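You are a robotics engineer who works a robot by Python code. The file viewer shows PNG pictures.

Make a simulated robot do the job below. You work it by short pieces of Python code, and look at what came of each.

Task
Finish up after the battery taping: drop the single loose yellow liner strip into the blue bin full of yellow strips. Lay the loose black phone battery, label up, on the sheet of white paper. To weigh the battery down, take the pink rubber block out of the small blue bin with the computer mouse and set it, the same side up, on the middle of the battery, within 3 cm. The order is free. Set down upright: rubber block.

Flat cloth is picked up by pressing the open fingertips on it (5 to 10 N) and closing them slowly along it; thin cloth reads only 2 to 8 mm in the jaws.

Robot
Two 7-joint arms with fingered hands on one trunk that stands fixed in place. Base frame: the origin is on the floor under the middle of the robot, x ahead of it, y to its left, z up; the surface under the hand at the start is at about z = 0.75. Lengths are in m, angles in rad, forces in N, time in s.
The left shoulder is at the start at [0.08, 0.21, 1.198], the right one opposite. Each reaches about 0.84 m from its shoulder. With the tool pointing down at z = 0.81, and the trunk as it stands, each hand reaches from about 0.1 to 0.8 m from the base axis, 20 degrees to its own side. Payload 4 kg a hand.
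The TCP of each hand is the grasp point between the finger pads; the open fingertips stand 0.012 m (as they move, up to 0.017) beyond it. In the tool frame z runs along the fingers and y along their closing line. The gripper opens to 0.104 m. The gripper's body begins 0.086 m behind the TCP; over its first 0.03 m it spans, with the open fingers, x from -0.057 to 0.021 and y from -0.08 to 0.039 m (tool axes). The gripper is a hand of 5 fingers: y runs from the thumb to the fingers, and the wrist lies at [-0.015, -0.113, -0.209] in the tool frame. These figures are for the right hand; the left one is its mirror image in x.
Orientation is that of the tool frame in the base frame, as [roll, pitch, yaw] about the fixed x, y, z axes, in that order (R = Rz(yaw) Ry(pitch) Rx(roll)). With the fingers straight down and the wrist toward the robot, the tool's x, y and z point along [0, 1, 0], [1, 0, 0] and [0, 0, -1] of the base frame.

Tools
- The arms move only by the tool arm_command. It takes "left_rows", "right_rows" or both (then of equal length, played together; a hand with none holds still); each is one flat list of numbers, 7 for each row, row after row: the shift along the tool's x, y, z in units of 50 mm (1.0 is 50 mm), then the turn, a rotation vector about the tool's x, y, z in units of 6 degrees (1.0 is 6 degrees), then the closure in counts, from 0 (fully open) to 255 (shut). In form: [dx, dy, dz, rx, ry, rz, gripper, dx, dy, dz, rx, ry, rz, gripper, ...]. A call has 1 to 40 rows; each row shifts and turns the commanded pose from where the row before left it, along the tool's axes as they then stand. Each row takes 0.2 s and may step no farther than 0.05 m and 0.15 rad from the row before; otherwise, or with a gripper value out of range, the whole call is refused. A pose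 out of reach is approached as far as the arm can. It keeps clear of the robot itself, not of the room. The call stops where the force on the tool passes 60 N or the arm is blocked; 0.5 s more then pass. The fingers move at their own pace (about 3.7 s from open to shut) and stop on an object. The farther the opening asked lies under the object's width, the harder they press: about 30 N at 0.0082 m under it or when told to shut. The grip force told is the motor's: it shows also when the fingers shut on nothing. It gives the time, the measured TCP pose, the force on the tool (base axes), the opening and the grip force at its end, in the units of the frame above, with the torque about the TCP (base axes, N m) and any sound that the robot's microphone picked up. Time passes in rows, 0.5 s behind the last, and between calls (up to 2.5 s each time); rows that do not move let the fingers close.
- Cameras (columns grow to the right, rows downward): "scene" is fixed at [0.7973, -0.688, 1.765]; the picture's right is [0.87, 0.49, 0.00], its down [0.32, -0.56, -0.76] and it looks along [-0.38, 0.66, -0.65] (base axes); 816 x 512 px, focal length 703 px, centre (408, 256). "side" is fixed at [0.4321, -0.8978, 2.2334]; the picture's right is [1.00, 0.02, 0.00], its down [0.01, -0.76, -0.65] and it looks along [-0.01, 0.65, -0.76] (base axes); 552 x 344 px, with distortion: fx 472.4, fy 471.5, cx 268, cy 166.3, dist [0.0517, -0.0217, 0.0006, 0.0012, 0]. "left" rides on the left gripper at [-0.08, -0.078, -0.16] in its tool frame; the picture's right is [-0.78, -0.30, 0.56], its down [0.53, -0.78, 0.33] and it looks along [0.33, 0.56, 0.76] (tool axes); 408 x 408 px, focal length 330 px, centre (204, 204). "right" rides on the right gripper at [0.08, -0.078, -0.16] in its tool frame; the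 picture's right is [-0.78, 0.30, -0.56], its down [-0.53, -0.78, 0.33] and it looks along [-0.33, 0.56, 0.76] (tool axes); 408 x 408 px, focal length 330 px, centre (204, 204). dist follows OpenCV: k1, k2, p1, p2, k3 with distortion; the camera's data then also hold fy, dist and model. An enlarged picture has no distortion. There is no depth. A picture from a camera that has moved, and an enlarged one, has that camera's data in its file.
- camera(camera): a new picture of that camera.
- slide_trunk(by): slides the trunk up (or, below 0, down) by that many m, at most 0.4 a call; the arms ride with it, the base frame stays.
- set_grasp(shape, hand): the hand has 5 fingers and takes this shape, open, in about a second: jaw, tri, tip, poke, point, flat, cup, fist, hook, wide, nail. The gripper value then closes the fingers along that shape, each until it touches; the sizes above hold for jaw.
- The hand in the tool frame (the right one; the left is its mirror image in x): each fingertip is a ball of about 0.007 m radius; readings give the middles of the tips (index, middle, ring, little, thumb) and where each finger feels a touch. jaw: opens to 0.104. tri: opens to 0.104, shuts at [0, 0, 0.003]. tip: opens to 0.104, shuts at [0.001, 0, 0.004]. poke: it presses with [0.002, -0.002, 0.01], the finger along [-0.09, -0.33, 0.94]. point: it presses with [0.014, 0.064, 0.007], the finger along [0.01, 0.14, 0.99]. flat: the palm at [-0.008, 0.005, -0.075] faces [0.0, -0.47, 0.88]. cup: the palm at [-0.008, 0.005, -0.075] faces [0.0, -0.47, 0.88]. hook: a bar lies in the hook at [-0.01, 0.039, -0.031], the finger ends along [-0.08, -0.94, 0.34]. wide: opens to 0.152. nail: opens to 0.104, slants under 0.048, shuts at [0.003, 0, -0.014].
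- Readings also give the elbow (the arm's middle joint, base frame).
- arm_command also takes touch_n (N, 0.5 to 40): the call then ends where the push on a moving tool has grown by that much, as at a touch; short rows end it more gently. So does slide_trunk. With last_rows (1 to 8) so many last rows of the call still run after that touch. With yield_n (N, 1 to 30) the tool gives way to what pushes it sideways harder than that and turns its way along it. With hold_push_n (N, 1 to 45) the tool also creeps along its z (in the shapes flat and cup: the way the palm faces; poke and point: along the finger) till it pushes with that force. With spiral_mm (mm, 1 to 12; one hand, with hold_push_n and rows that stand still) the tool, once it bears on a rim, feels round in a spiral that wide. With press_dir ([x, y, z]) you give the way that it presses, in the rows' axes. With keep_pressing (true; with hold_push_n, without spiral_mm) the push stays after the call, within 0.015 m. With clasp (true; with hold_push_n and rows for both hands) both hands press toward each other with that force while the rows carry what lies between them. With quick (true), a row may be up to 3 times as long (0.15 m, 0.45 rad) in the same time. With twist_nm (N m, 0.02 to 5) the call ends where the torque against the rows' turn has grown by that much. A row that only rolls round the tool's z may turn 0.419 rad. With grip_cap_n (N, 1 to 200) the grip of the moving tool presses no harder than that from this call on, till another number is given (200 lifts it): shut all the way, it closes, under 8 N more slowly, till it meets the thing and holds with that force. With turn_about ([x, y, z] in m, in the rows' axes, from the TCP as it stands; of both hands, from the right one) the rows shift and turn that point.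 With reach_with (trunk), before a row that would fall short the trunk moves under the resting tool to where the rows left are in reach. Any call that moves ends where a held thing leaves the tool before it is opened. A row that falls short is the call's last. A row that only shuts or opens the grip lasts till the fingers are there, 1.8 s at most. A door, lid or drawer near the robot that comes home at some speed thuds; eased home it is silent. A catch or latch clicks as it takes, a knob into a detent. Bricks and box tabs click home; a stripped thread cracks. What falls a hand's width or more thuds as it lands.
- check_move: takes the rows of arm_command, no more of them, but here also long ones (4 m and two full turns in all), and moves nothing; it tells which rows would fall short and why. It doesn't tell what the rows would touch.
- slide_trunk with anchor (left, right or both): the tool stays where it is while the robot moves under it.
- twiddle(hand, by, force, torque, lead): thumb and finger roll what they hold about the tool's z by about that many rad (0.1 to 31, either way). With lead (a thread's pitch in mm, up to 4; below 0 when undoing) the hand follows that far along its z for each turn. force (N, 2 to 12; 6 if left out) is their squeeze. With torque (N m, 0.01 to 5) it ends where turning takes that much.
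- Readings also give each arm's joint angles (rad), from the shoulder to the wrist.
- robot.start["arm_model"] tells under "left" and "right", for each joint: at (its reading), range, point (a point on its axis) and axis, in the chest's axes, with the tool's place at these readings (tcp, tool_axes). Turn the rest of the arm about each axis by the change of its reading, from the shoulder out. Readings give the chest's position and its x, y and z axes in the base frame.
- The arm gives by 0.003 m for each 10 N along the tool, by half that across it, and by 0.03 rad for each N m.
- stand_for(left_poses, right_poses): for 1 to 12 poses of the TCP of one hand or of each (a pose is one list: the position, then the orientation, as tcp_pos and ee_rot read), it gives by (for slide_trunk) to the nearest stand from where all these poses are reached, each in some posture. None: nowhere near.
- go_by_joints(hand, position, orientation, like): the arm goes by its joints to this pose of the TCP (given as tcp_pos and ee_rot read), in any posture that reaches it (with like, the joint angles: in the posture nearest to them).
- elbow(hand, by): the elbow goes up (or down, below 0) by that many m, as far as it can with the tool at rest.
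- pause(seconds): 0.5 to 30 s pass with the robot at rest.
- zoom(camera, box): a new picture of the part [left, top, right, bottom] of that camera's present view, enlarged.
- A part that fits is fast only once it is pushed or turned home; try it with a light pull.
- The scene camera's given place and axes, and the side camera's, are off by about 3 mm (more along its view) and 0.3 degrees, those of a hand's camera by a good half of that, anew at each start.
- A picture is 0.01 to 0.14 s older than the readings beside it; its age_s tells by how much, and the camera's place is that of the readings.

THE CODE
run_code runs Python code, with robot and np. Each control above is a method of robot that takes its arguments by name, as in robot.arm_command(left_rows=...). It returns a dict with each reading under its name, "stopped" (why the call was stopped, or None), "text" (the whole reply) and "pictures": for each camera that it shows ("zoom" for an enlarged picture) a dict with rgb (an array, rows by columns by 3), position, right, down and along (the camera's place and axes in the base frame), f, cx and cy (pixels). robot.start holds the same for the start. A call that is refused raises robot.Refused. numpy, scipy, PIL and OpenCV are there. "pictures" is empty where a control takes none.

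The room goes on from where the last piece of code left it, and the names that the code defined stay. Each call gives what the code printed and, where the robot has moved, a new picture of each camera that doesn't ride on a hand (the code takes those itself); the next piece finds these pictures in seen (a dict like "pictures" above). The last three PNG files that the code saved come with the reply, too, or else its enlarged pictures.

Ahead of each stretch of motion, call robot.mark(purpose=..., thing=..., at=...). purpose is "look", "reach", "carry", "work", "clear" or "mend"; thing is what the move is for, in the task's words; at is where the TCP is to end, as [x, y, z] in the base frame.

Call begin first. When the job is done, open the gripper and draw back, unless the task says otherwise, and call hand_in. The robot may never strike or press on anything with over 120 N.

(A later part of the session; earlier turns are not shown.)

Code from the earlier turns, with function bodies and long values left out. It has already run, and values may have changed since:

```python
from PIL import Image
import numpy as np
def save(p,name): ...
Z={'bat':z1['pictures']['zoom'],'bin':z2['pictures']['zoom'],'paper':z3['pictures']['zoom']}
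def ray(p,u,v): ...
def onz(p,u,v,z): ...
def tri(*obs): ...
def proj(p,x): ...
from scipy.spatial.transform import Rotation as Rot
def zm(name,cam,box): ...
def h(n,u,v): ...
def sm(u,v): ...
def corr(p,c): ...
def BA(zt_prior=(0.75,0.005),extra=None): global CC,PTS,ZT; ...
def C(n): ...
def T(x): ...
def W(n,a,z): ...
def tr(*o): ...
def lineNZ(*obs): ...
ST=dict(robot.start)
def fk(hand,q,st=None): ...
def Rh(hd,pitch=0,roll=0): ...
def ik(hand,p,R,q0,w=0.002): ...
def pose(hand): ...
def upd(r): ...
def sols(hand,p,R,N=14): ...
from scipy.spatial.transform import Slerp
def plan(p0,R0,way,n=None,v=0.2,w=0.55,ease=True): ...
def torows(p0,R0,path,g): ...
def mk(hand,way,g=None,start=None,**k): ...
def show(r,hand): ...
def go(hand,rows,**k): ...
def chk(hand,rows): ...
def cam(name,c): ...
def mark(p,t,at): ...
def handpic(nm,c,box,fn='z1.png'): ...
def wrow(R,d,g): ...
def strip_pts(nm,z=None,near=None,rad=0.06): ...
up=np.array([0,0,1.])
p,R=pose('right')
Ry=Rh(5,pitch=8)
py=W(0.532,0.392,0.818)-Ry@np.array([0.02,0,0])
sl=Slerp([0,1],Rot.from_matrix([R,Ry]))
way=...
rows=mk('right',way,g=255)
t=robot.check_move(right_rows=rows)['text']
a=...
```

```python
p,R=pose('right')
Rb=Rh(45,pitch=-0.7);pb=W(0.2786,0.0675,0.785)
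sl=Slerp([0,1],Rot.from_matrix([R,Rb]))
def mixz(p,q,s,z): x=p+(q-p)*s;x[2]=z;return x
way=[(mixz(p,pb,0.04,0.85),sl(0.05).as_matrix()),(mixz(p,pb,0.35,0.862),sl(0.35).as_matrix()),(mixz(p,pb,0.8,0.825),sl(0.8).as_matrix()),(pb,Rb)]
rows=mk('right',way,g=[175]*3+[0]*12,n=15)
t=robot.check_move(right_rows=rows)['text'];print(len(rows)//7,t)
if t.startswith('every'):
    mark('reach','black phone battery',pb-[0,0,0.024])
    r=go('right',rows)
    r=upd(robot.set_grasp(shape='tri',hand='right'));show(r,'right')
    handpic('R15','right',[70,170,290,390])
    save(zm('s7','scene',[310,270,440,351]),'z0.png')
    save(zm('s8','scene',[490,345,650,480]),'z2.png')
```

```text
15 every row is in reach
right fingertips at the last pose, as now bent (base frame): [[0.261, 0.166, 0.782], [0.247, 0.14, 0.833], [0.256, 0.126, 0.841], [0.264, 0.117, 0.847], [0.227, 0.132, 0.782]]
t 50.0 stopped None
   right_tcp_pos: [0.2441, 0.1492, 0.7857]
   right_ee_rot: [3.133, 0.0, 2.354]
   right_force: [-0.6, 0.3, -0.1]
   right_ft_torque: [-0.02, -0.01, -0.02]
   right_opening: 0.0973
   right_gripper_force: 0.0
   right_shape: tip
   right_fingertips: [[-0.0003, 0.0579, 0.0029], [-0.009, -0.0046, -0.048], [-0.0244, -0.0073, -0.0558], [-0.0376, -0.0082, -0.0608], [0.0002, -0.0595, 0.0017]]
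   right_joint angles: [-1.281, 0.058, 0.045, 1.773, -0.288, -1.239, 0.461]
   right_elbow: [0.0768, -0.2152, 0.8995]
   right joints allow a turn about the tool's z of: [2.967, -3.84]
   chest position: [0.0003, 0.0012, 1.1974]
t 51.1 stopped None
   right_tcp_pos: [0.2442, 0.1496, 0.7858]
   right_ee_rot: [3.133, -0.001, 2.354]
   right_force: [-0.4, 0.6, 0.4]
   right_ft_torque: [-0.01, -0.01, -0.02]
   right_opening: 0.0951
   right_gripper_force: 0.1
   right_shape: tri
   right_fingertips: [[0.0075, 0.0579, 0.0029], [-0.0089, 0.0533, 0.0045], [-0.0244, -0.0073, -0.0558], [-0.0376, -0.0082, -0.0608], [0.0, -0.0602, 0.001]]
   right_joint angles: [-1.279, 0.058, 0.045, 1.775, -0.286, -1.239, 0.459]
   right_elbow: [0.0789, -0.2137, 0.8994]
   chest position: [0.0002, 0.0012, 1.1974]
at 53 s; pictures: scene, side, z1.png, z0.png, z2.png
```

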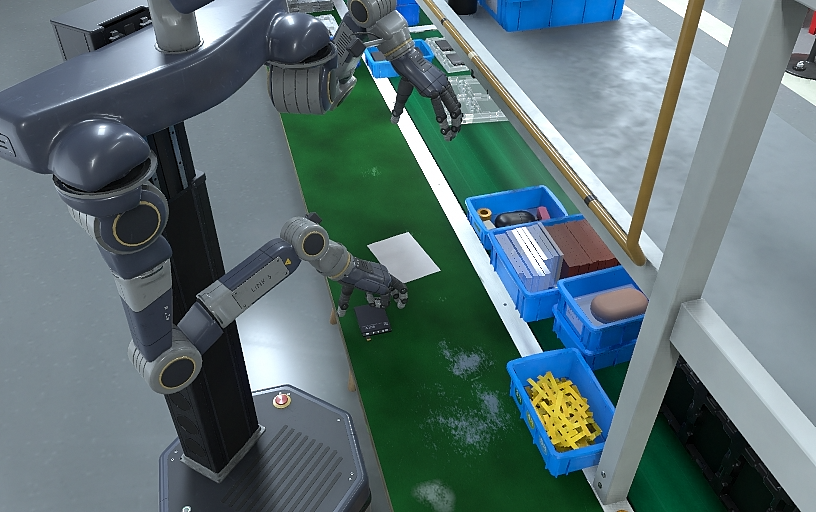

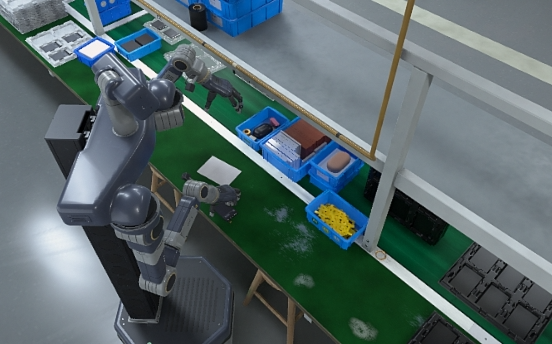

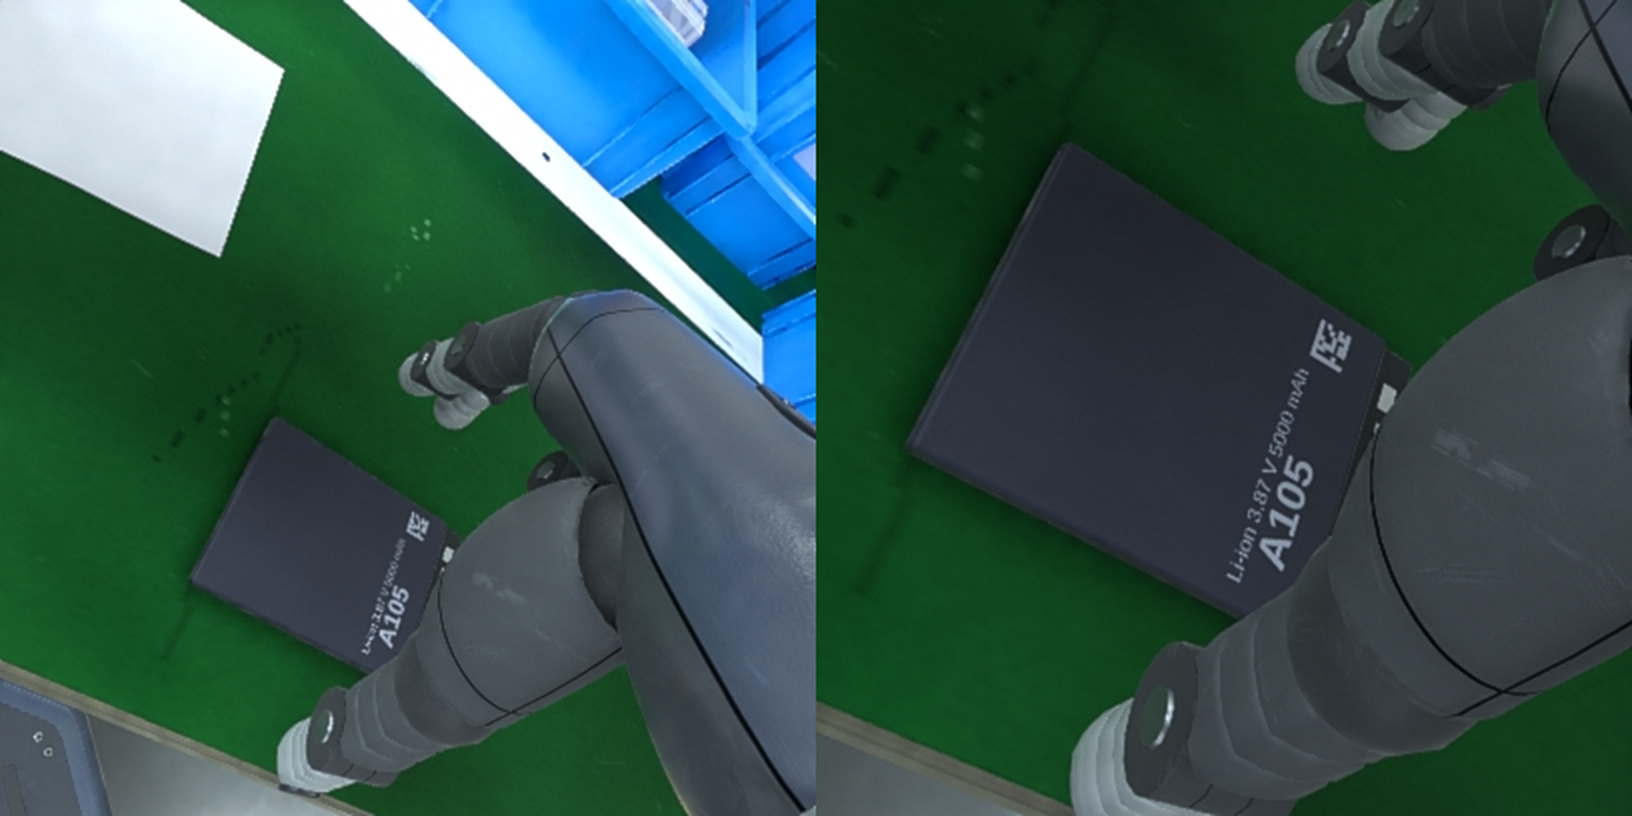

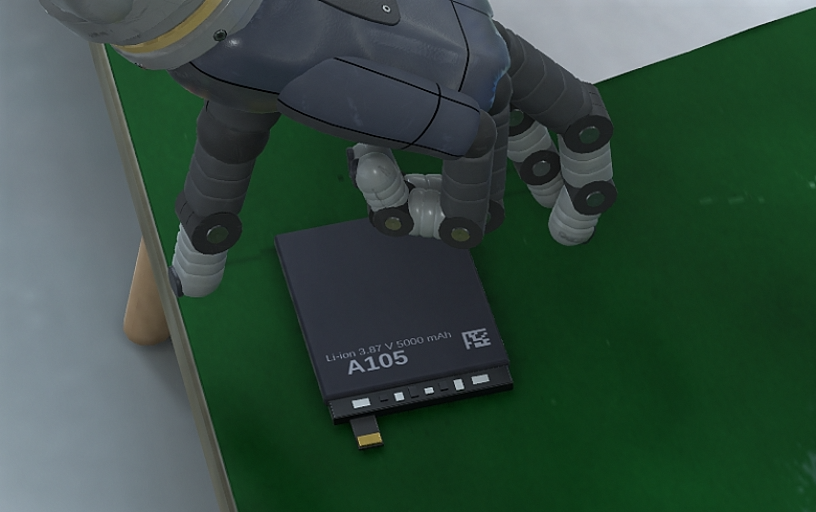

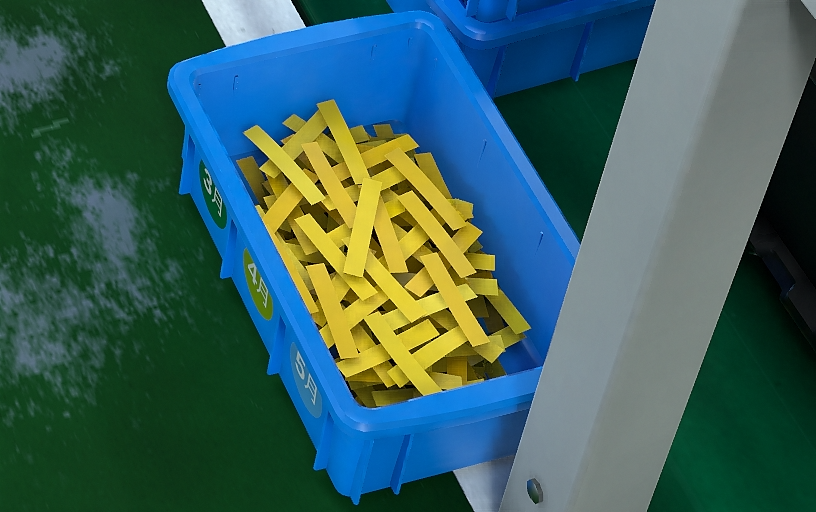

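```python
p,R=pose('right')
print(tr(('bat2',192,125),h('R15z',910-816,447)),tr(('bat2',479,71),h('R15z',1072-816,143)),tr(('bat2',519,294),h('R15z',1331-816,345)))
cb=np.array([onz(C('R15z'),(u-816)/2,v/2,0.7555) for u,v in [(910,447),(1072,143),(1386,343)]]);print((cb-p)@R)
r=go('right',mk('right',[(W(0.2786,0.0675,0.7635),Rb)],g=83,n=6))
r=go('right',[0,0,0,0,0,0,83]*4,hold_push_n=3)
handpic('R16','right',[90,170,290,370])
save(zm('s7','scene',[330,285,420,341]),'z0.png')
```

```text
(array([0.1959, 0.1564, 0.7547]), array([0.2491, 0.028 , 0.7547]), [0.0003, 0.0003]) (array([0.2382, 0.1974, 0.7549]), array([0.308 , 0.0289, 0.7549]), [0.0005, 0.0005]) (array([0.277 , 0.1481, 0.7546]), array([0.3006, 0.0912, 0.7546]), [0.0003, 0.0003])
[[ 0.039  -0.0303  0.0301]
 [ 0.0381  0.0283  0.0306]
 [-0.0353  0.0279  0.0305]]
t 56.7 stopped None
   right_tcp_pos: [0.2437, 0.1491, 0.7629]
   right_ee_rot: [3.127, 0.003, 2.356]
   right_force: [-0.2, -0.2, 0.0]
   right_ft_torque: [0.0, -0.02, -0.01]
   right_opening: 0.0743
   right_gripper_force: 0.0
   right_shape: tri
   right_fingertips: [[0.0079, 0.0432, 0.0052], [-0.009, 0.0422, 0.0037], [-0.0253, -0.0074, -0.0566], [-0.0365, -0.0075, -0.0617], [0.0004, -0.0435, 0.0026]]
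   right_joint angles: [-1.279, 0.031, 0.038, 1.723, -0.304, -1.161, 0.49]
   right_elbow: [0.076, -0.22, 0.8985]
   right joints allow a turn about the tool's z of: [2.967, -3.84]
   chest position: [0.0002, 0.0011, 1.1974]
t 57.8 stopped None
   right_tcp_pos: [0.2441, 0.15, 0.7626]
   right_ee_rot: [3.127, 0.003, 2.356]
   right_force: [-0.1, -0.3, 2.5]
   right_mean force: [0.15, -0.12, 2.07]
   right_ft_torque: [-0.03, 0.04, 0.0]
   right_opening: 0.0682
   right_gripper_force: 0.0
   right_shape: tri
   right_fingertips: [[0.0081, 0.0422, 0.0044], [-0.009, 0.0422, 0.0037], [-0.0251, -0.0072, -0.0558], [-0.0365, -0.0075, -0.0617], [0.0002, -0.0442, 0.0016]]
   right_touch: [-, [-0.0118, 0.0419, 0.0122], -, -, [0.0027, -0.0492, 0.0112]]
   right_joint angles: [-1.278, 0.03, 0.038, 1.717, -0.302, -1.152, 0.492]
   right_elbow: [0.076, -0.22, 0.8985]
   right joints allow a turn about the tool's z of: [2.967, -3.84]
   chest position: [0.0001, 0.001, 1.1974]
at 58 s; pictures: scene, side, z1.png, z0.png
```

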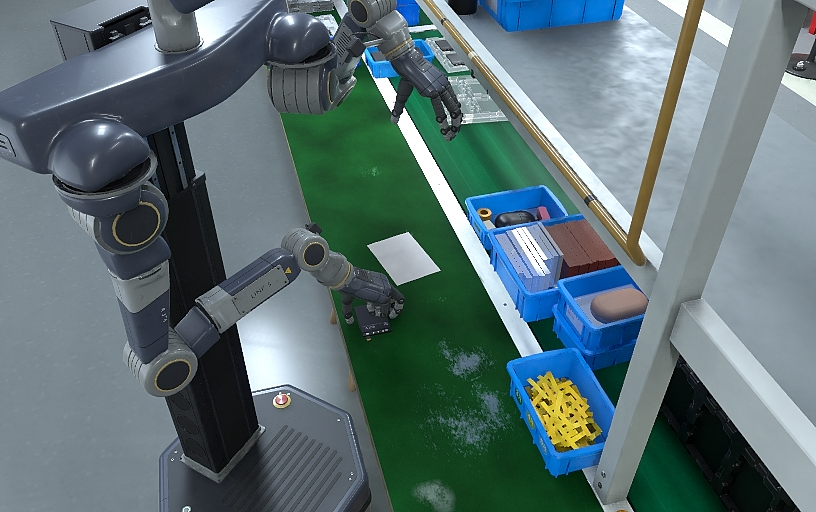

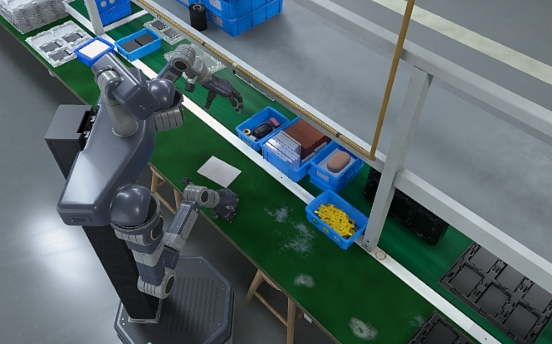

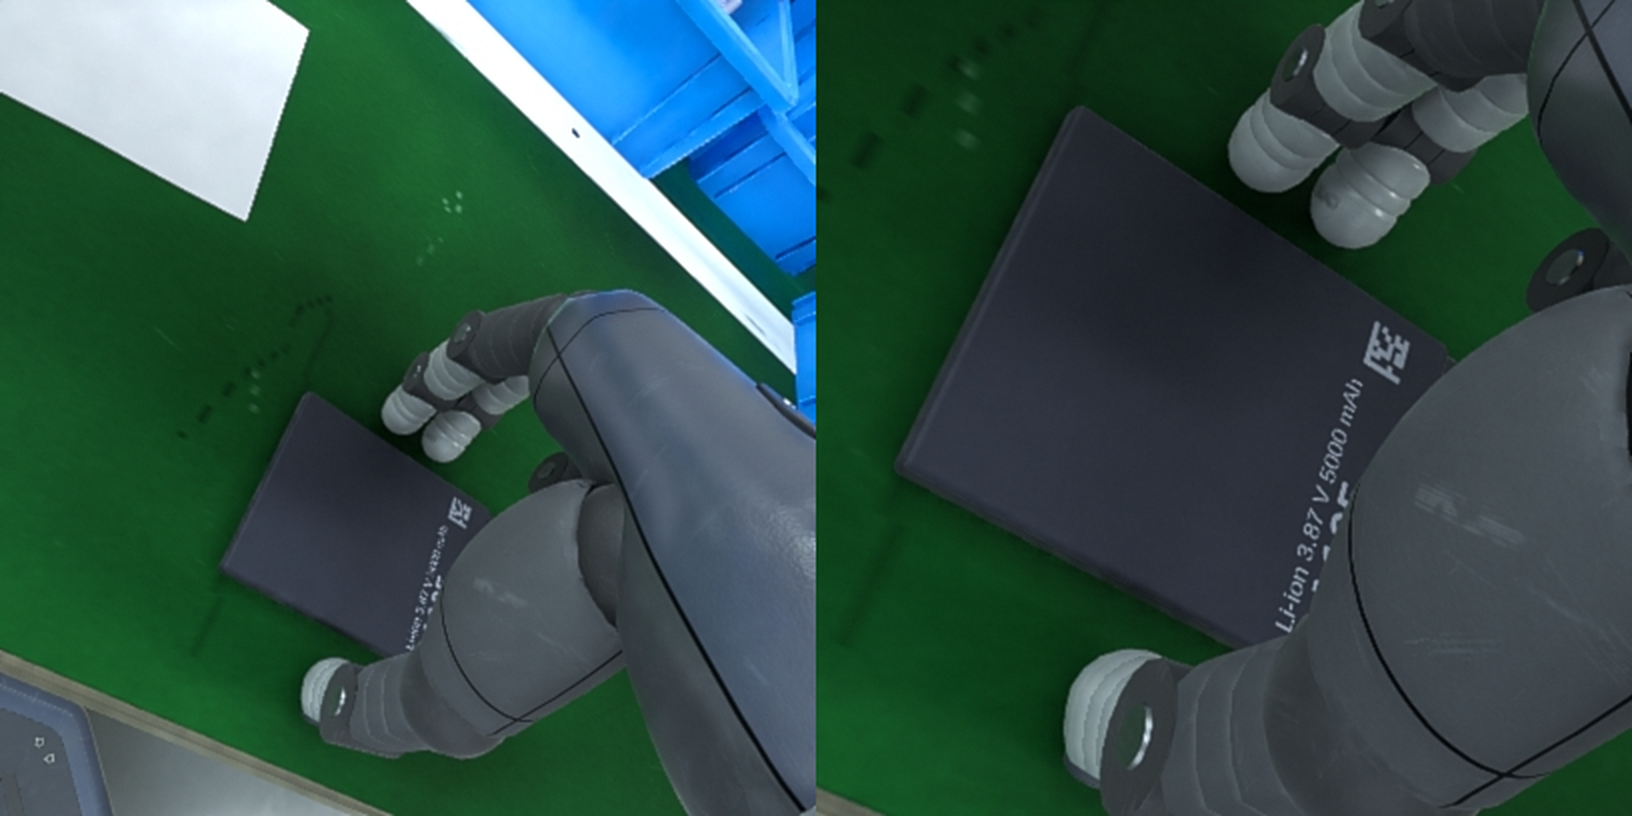

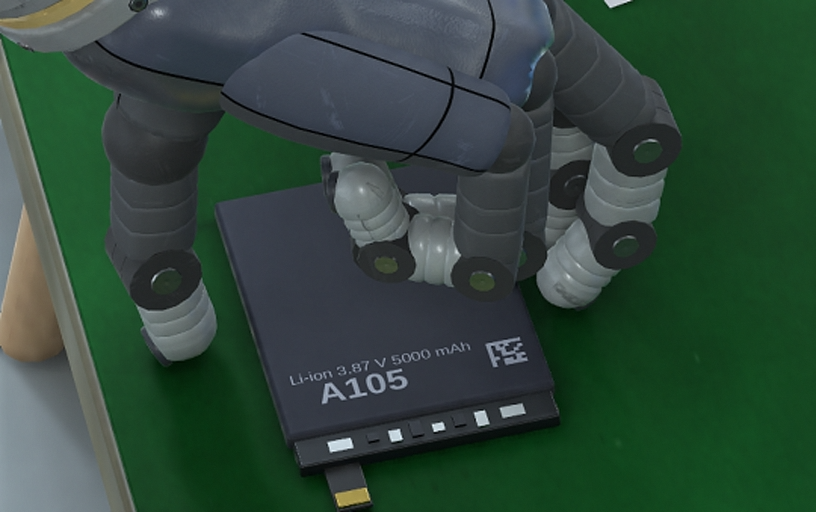

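```python
r=go('right',[0,0,0,0,0,0,255]*4,hold_push_n=3,grip_cap_n=6)
handpic('R17','right',[90,170,290,370])
save(zm('s7','scene',[330,285,420,341]),'z0.png')
```

```text
t 59.9 stopped None
   right_tcp_pos: [0.2448, 0.1496, 0.762]
   right_ee_rot: [3.127, 0.003, 2.356]
   right_force: [-1.5, -1.3, 2.3]
   right_mean force: [-0.89, -0.91, 2.88]
   right_ft_torque: [-0.04, 0.03, 0.03]
   right_opening: 0.0521
   right_gripper_force: 5.3
   right_shape: tri
   right_fingertips: [[0.0086, 0.0319, 0.0047], [-0.0086, 0.03, 0.0034], [-0.0249, -0.0057, -0.0615], [-0.0359, -0.0066, -0.068], [0.0001, -0.0376, 0.0028]]
   right_touch: [[0.0093, 0.0269, 0.0081], [-0.0086, 0.0271, 0.0076], -, -, [0.0002, -0.0322, 0.0068]]
   right_joint angles: [-1.276, 0.03, 0.038, 1.719, -0.302, -1.154, 0.49]
   right_elbow: [0.076, -0.22, 0.8985]
   right joints allow a turn about the tool's z of: [2.967, -3.84]
   chest position: [-0.0001, 0.0009, 1.1974]
at 60 s; pictures: scene, side, z1.png, z0.png
```

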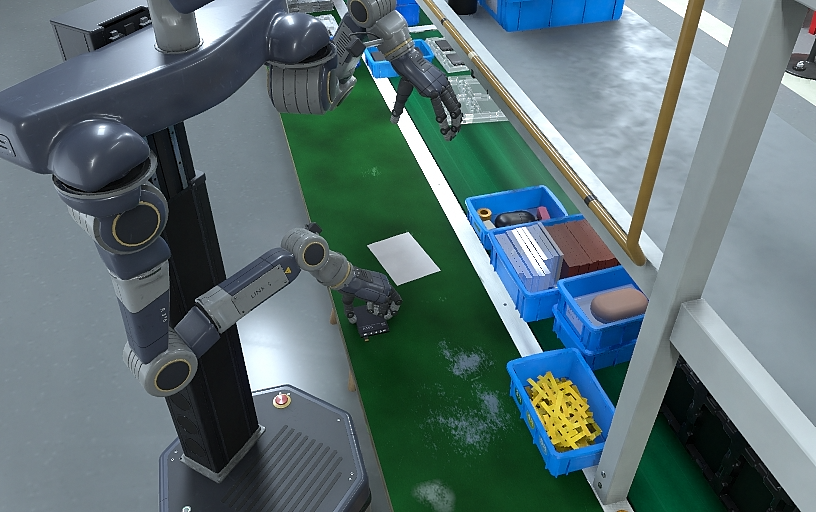

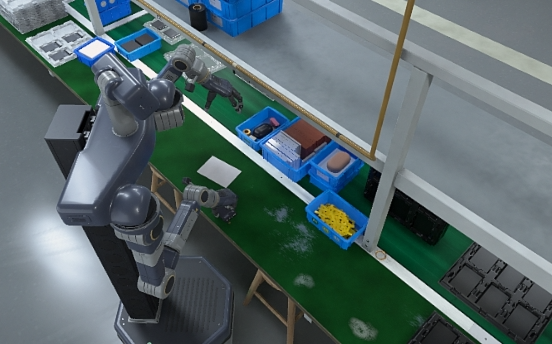

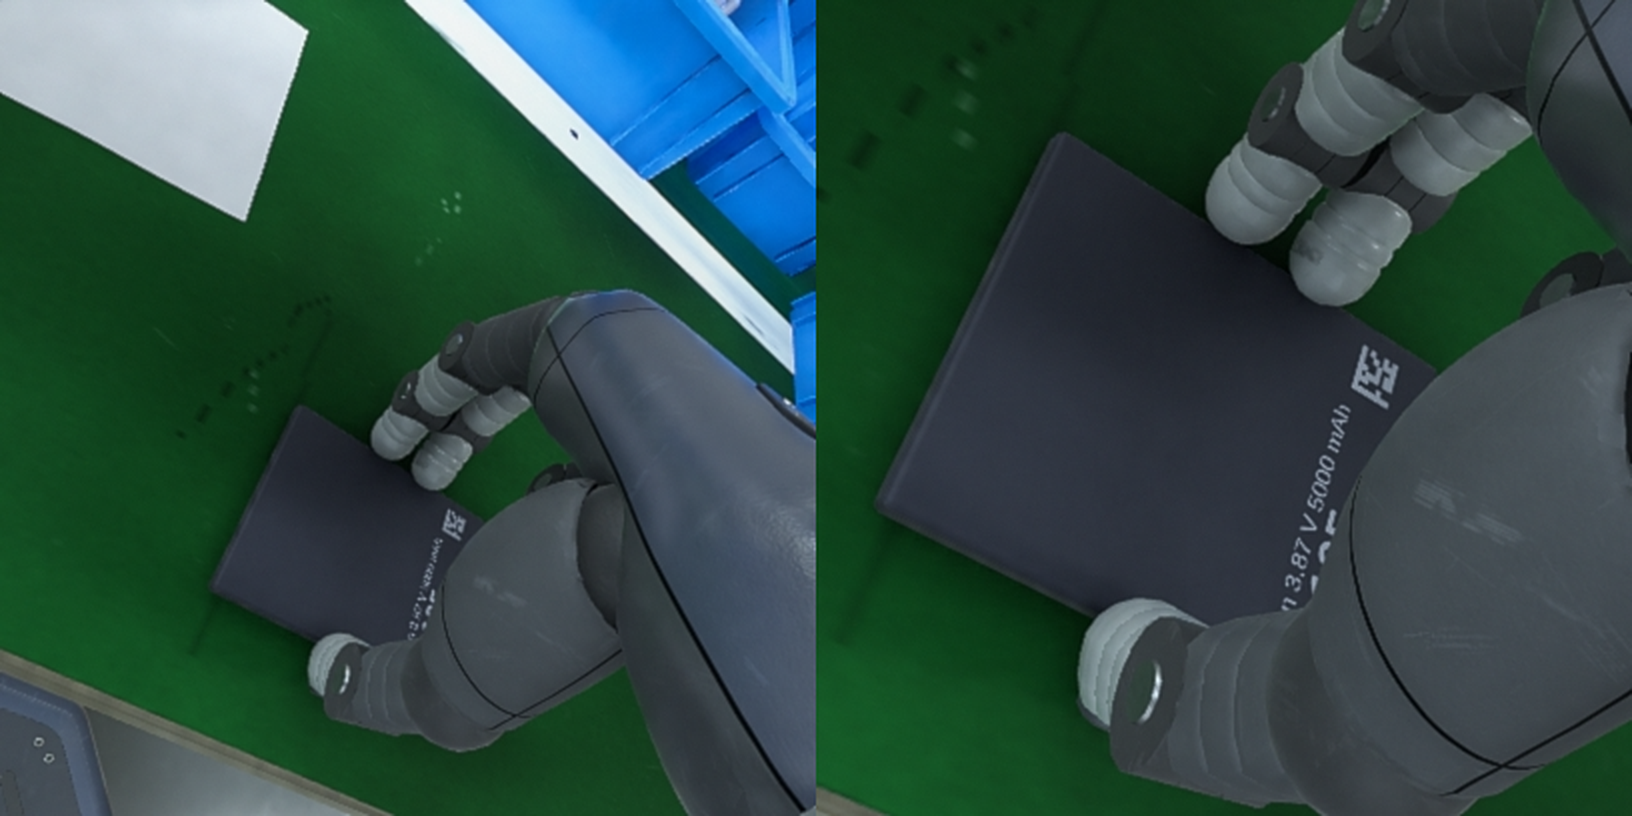

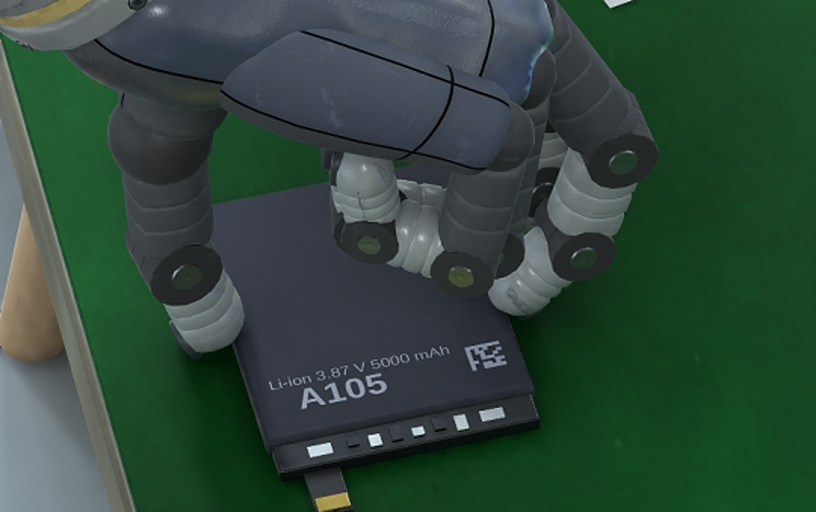

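```python
PAP=np.array([0.2036,0.3462,0.7505])
mark('carry','black phone battery',PAP+[0,0,0.012])
r=go('right',[0,0,-0.04,0,0,0,255]+[0,0,-0.08,0,0,0,255]+[0,0,-0.1,0,0,0,255])
handpic('R18','right',[90,170,290,370])
save(zm('s7','scene',[330,285,420,341]),'z0.png')
```

```text
t 61.0 stopped None
   right_tcp_pos: [0.2429, 0.1491, 0.7718]
   right_ee_rot: [3.126, 0.004, 2.356]
   right_force: [0.2, -0.3, -1.0]
   right_ft_torque: [0.02, 0.03, 0.03]
   right_opening: 0.0428
   right_gripper_force: 5.7
   right_shape: tri
   right_fingertips: [[0.009, 0.0271, 0.0036], [-0.0095, 0.0287, 0.005], [-0.0254, -0.0048, -0.065], [-0.037, -0.005, -0.0703], [0.0001, -0.0307, 0.0025]]
   right_touch: [-, [-0.0047, 0.0279, 0.0122], -, -, [-0.0047, -0.0324, 0.0112]]
   right_joint angles: [-1.276, 0.038, 0.035, 1.744, -0.298, -1.187, 0.482]
   right_elbow: [0.0754, -0.2197, 0.8979]
   right joints allow a turn about the tool's z of: [2.967, -3.84]
   chest position: [0.0003, 0.0012, 1.1974]
at 61 s; pictures: scene, side, z1.png, z0.png
```

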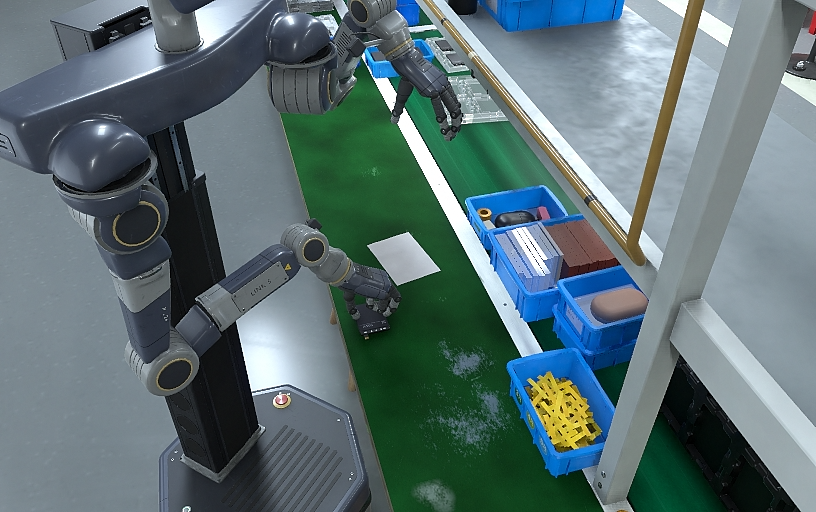

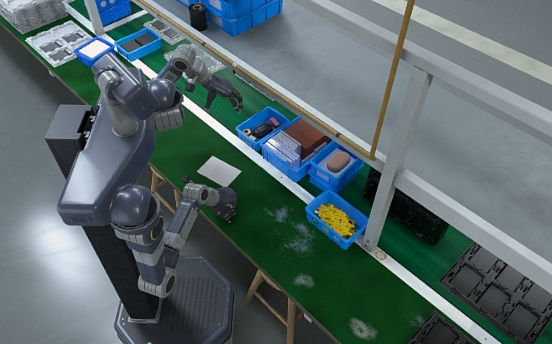

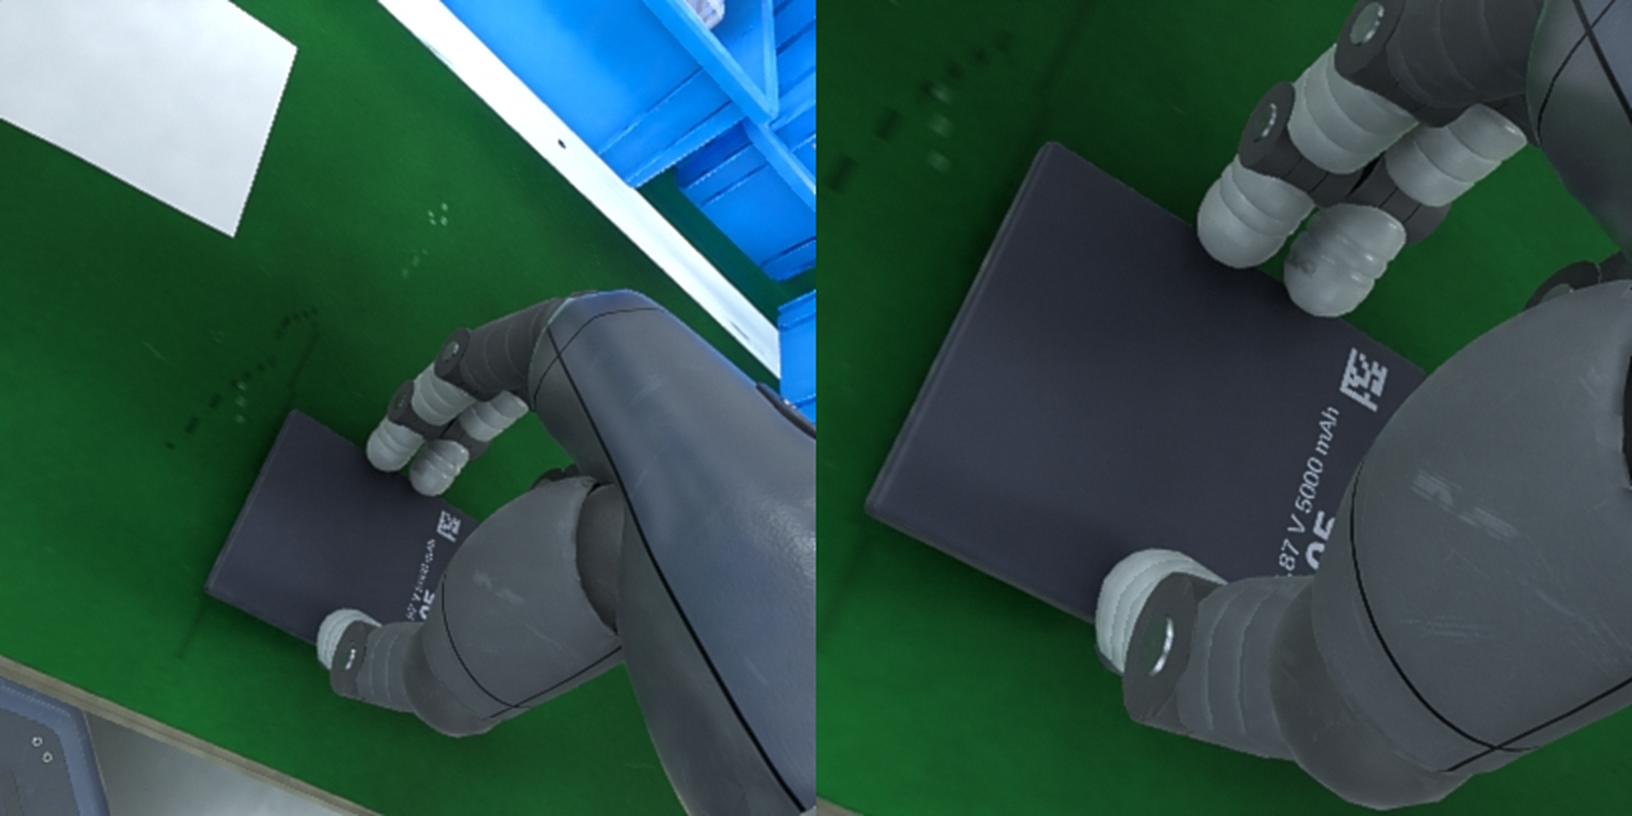

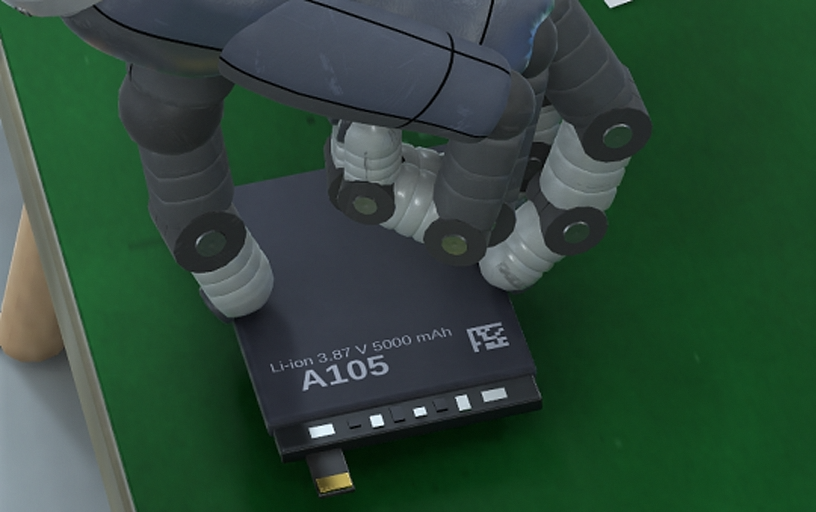

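```python
a=robot.camera(camera='right');print(a['text'])
handpic('R19','right',[90,170,290,370])
save(zm('s9','scene',[330,285,420,341]),'z0.png')
print('QR',tr(('s7',488,336),h('R18z',1365-816,378)))
print(np.abs(Z['R19z']['rgb'].astype(int)-Z['R18z']['rgb']).mean())
```

```text
taken
QR (array([0.2737, 0.145 , 0.7606]), array([0.2961, 0.0911, 0.7606]), [0.0008, 0.0008])
1.0639097142124825
at 61 s; pictures: z1.png, z0.png
```

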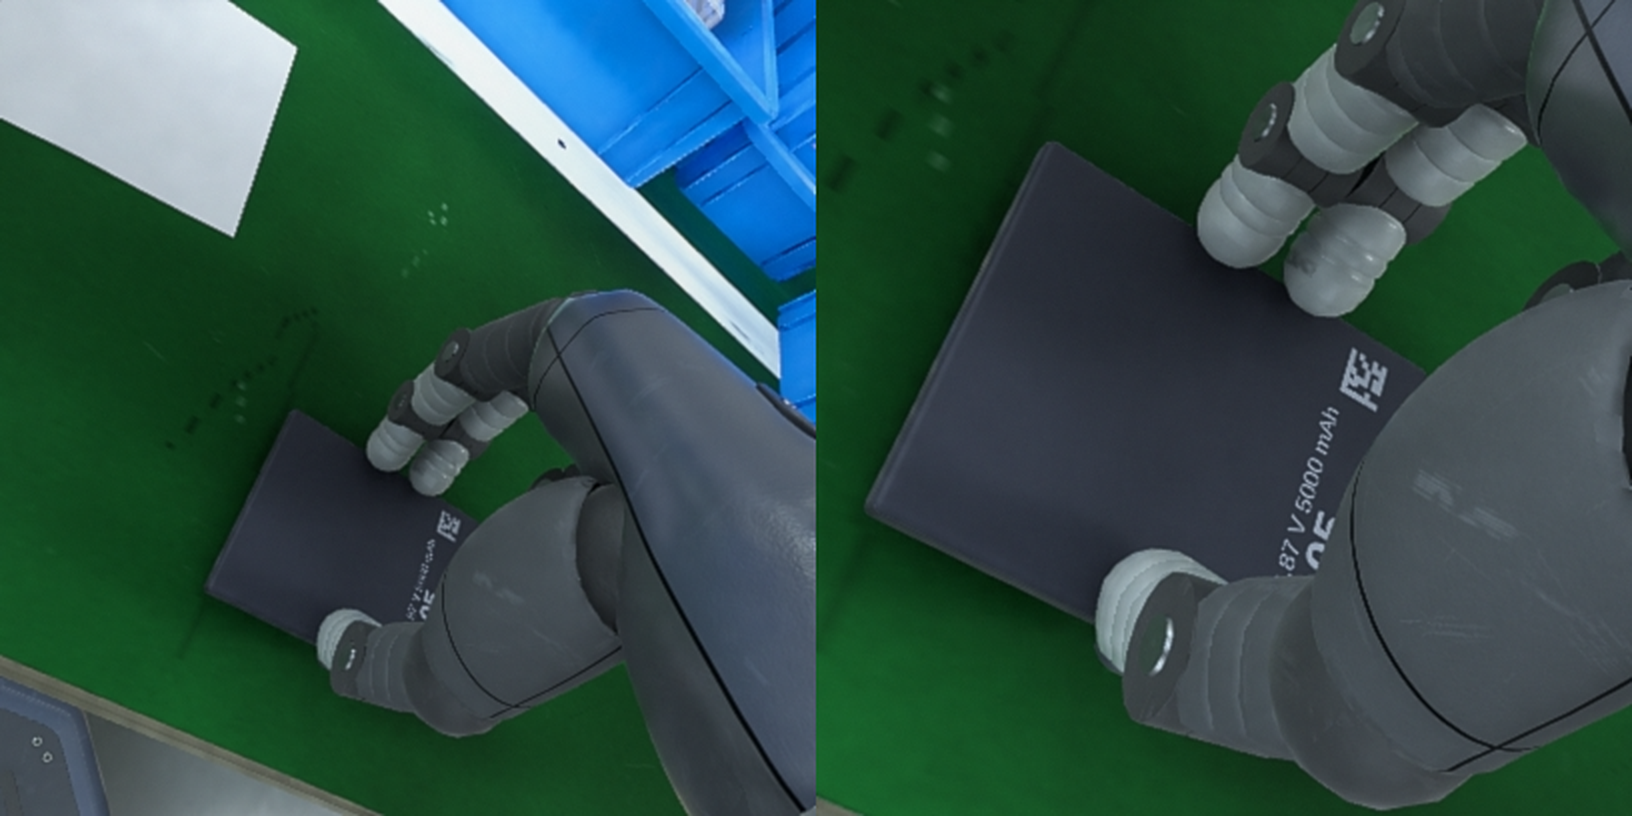

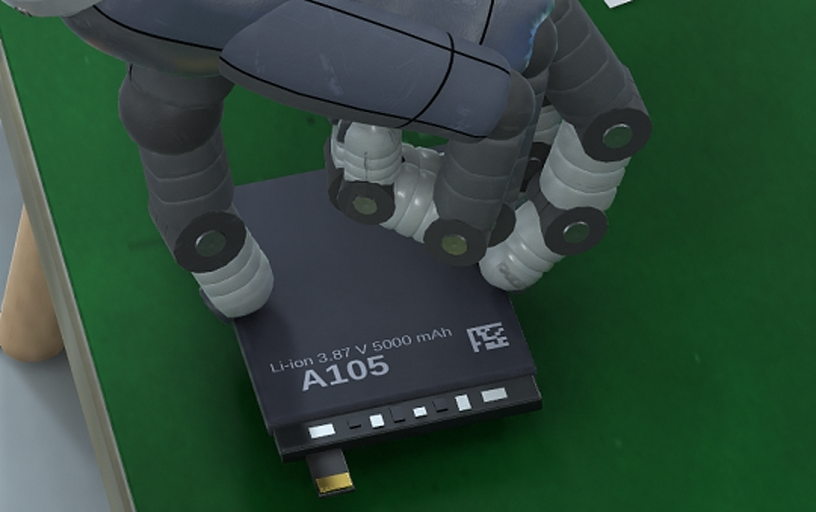

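```python
p,R=pose('right')
Rq=Rh(56,pitch=-0.8)
pq=PAP-Rq@np.array([-0.003,-0.003,0]);pq[2]=0.772
sl=Slerp([0,1],Rot.from_matrix([R,Rq]))
way=[(mixz(p,pq,0.15,0.779),sl(0.15).as_matrix()),(mixz(p,pq,0.85,0.779),sl(0.85).as_matrix()),(pq,Rq)]
rows=mk('right',way,g=255,n=13)
t=robot.check_move(right_rows=rows)['text'];print(len(rows)//7,t)
if t.startswith('every'):
    mark('carry','black phone battery',pq-[0,0,0.005])
    r=go('right',rows)
    handpic('R20','right',[90,170,290,370])
    save(zm('s10','scene',[340,210,476,300]),'z0.png')
```

```text
13 every row is in reach
right fingertips at the last pose, as now bent (base frame): [[0.211, 0.378, 0.77], [0.227, 0.369, 0.769], [0.221, 0.331, 0.838], [0.231, 0.324, 0.843], [0.186, 0.324, 0.77]]
t 64.0 stopped None
   right_tcp_pos: [0.2035, 0.3508, 0.7733]
   right_ee_rot: [3.127, -0.002, 2.544]
   right_force: [-0.6, 0.4, -0.7]
   right_ft_torque: [0.01, 0.02, 0.01]
   right_opening: 0.0425
   right_gripper_force: 5.2
   right_shape: tri
   right_fingertips: [[0.009, 0.0271, 0.0036], [-0.0095, 0.0287, 0.005], [-0.0255, -0.004, -0.0656], [-0.037, -0.005, -0.0703], [0.0001, -0.0307, 0.0025]]
   right_touch: [-, [-0.0051, 0.0269, 0.0121], -, -, [-0.005, -0.033, 0.0107]]
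   right_joint angles: [-1.377, 0.628, -0.079, 1.004, -0.278, -1.045, 0.548]
   right_elbow: [0.1137, -0.0553, 0.942]
   right joints allow a turn about the tool's z of: [1.047, -1.571]
   chest position: [0.0012, 0.0029, 1.1984]
at 64 s; pictures: scene, side, z1.png, z0.png
```

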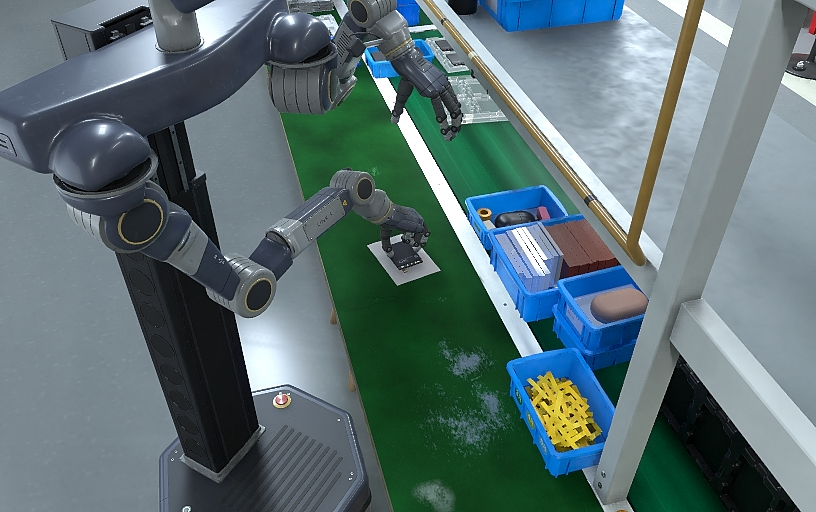

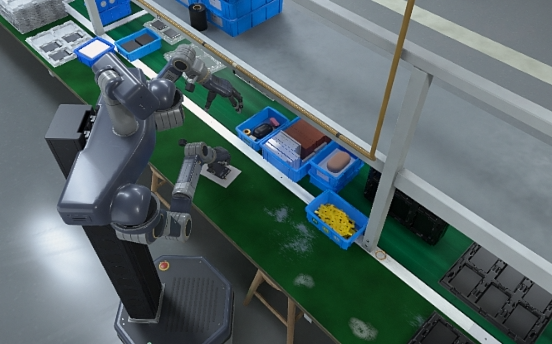

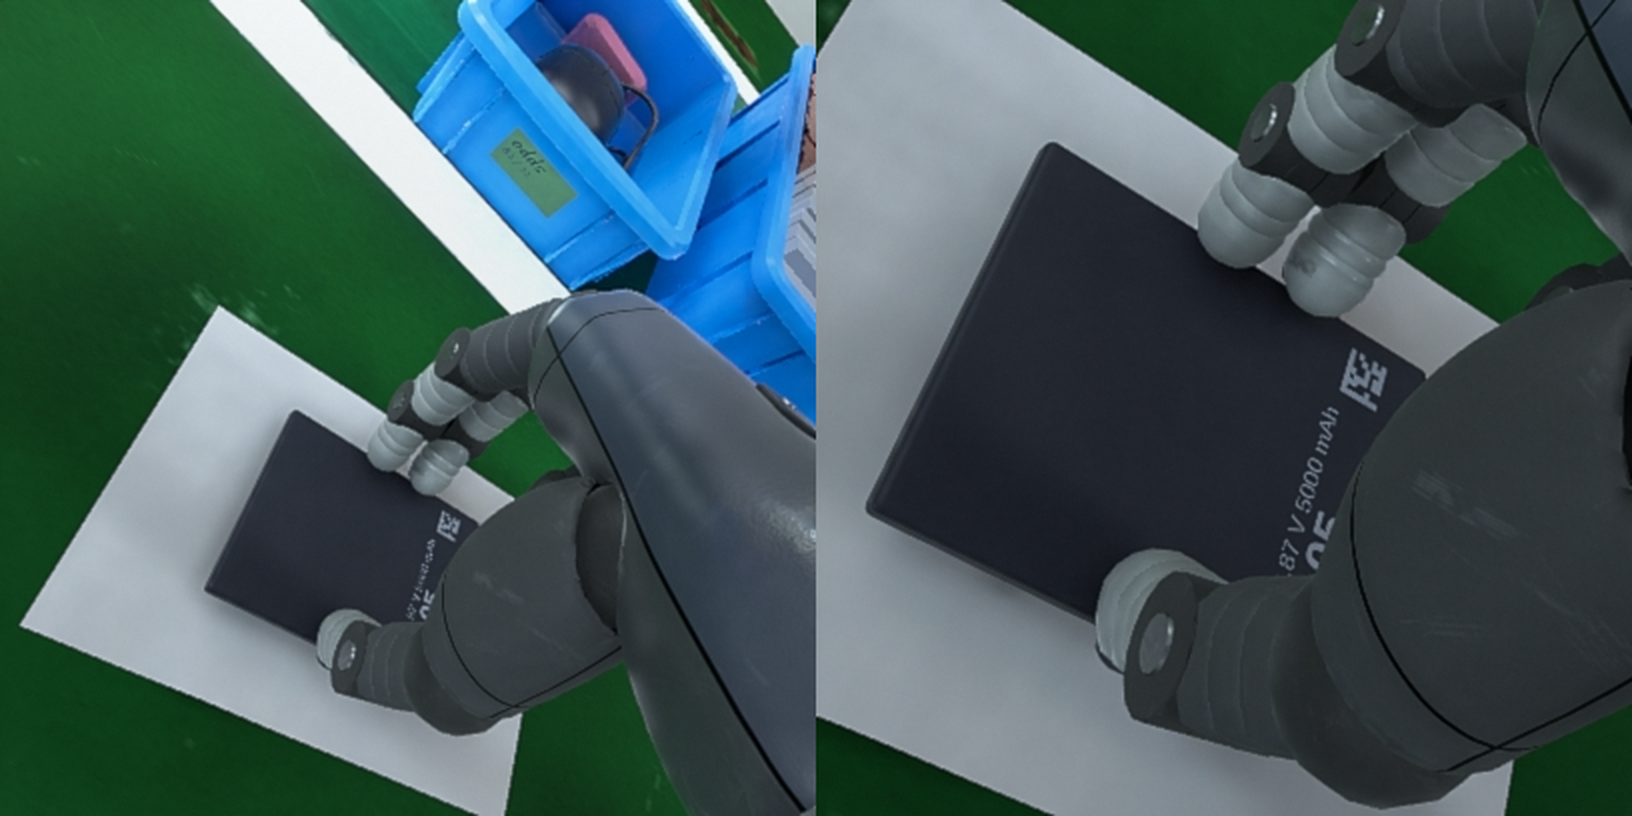

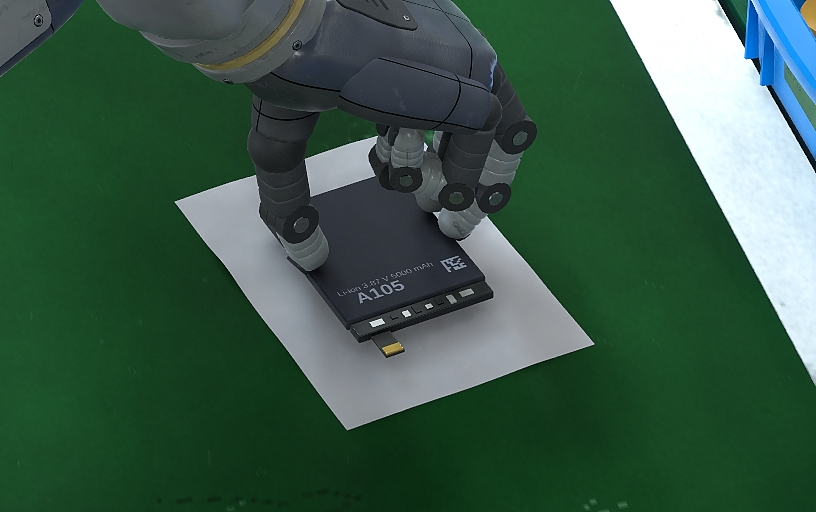

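```python
a=zm('Rpk','right',[260,0,345,85]);b=zm('Rbin','right',[205,0,375,170])
Image.fromarray(np.hstack([a['rgb'],b['rgb']])).resize((1632,816),Image.LANCZOS).save('z2.png')
r=go('right',[0,0,0.06,0,0,0,255]+[0,0,0.04,0,0,0,255]+[0,0,0.025,0,0,0,255]*3,touch_n=1.5)
if ST['right_force'][2]>0 or ST['right_tcp_pos'][2]<0.7675:
    mark('clear','black phone battery',[0.36,0.02,0.88])
    r=go('right',[0,0,0,0,0,0,75])
save(zm('s10','scene',[340,210,476,300]),'z0.png')
a=zm('spk2','side',[228,100,300,145]);Image.fromarray(a['rgb']).resize((1104,694),Image.LANCZOS).save('z1.png')
```

```text
t 65.8 stopped stopped in row 5 (right hand): the force on the tool changed by as much as was asked; the commanded pose now lies on the row's line, as far along as the tool got
   right_tcp_pos: [0.2044, 0.3522, 0.7661]
   right_ee_rot: [3.127, -0.004, 2.544]
   right_force: [0.0, 0.0, -0.6]
   right_ft_torque: [0.01, 0.02, 0.0]
   right_opening: 0.0425
   right_gripper_force: 6.2
   right_shape: tri
   right_fingertips: [[0.009, 0.0271, 0.0036], [-0.0095, 0.0287, 0.005], [-0.0255, -0.004, -0.0656], [-0.037, -0.005, -0.0703], [0.0001, -0.0307, 0.0025]]
   right_touch: [-, [-0.005, 0.0274, 0.0114], -, -, [-0.0033, -0.0321, 0.0116]]
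   right_joint angles: [-1.374, 0.627, -0.079, 0.983, -0.279, -1.023, 0.553]
   right_elbow: [0.1137, -0.0553, 0.942]
   right joints allow a turn about the tool's z of: [1.047, -1.571]
   chest position: [0.0012, 0.0029, 1.1984]
   stopped in row 5 (right hand): the force on the tool changed by as much as was asked; the commanded pose now lies on the row's line, as far along as the tool got
t 66.7 stopped None
   right_tcp_pos: [0.2046, 0.3522, 0.7664]
   right_ee_rot: [3.125, -0.004, 2.544]
   right_force: [0.1, -0.2, -0.2]
   right_mean force: [0.0, 0.04, -0.18]
   right_ft_torque: [-0.02, 0.02, 0.0]
   right_opening: 0.0729
   right_gripper_force: 0.0
   right_shape: tri
   right_fingertips: [[0.009, 0.0424, 0.0031], [-0.0083, 0.0427, 0.0043], [-0.0251, -0.0072, -0.0549], [-0.0371, -0.008, -0.0619], [-0.0008, -0.0456, 0.0027]]
   right_joint angles: [-1.374, 0.628, -0.079, 0.984, -0.279, -1.025, 0.553]
   right_elbow: [0.1137, -0.0553, 0.942]
   right joints allow a turn about the tool's z of: [1.047, -1.571]
   chest position: [0.0012, 0.0029, 1.1984]
at 67 s; pictures: scene, side, z2.png, z0.png, z1.png
```

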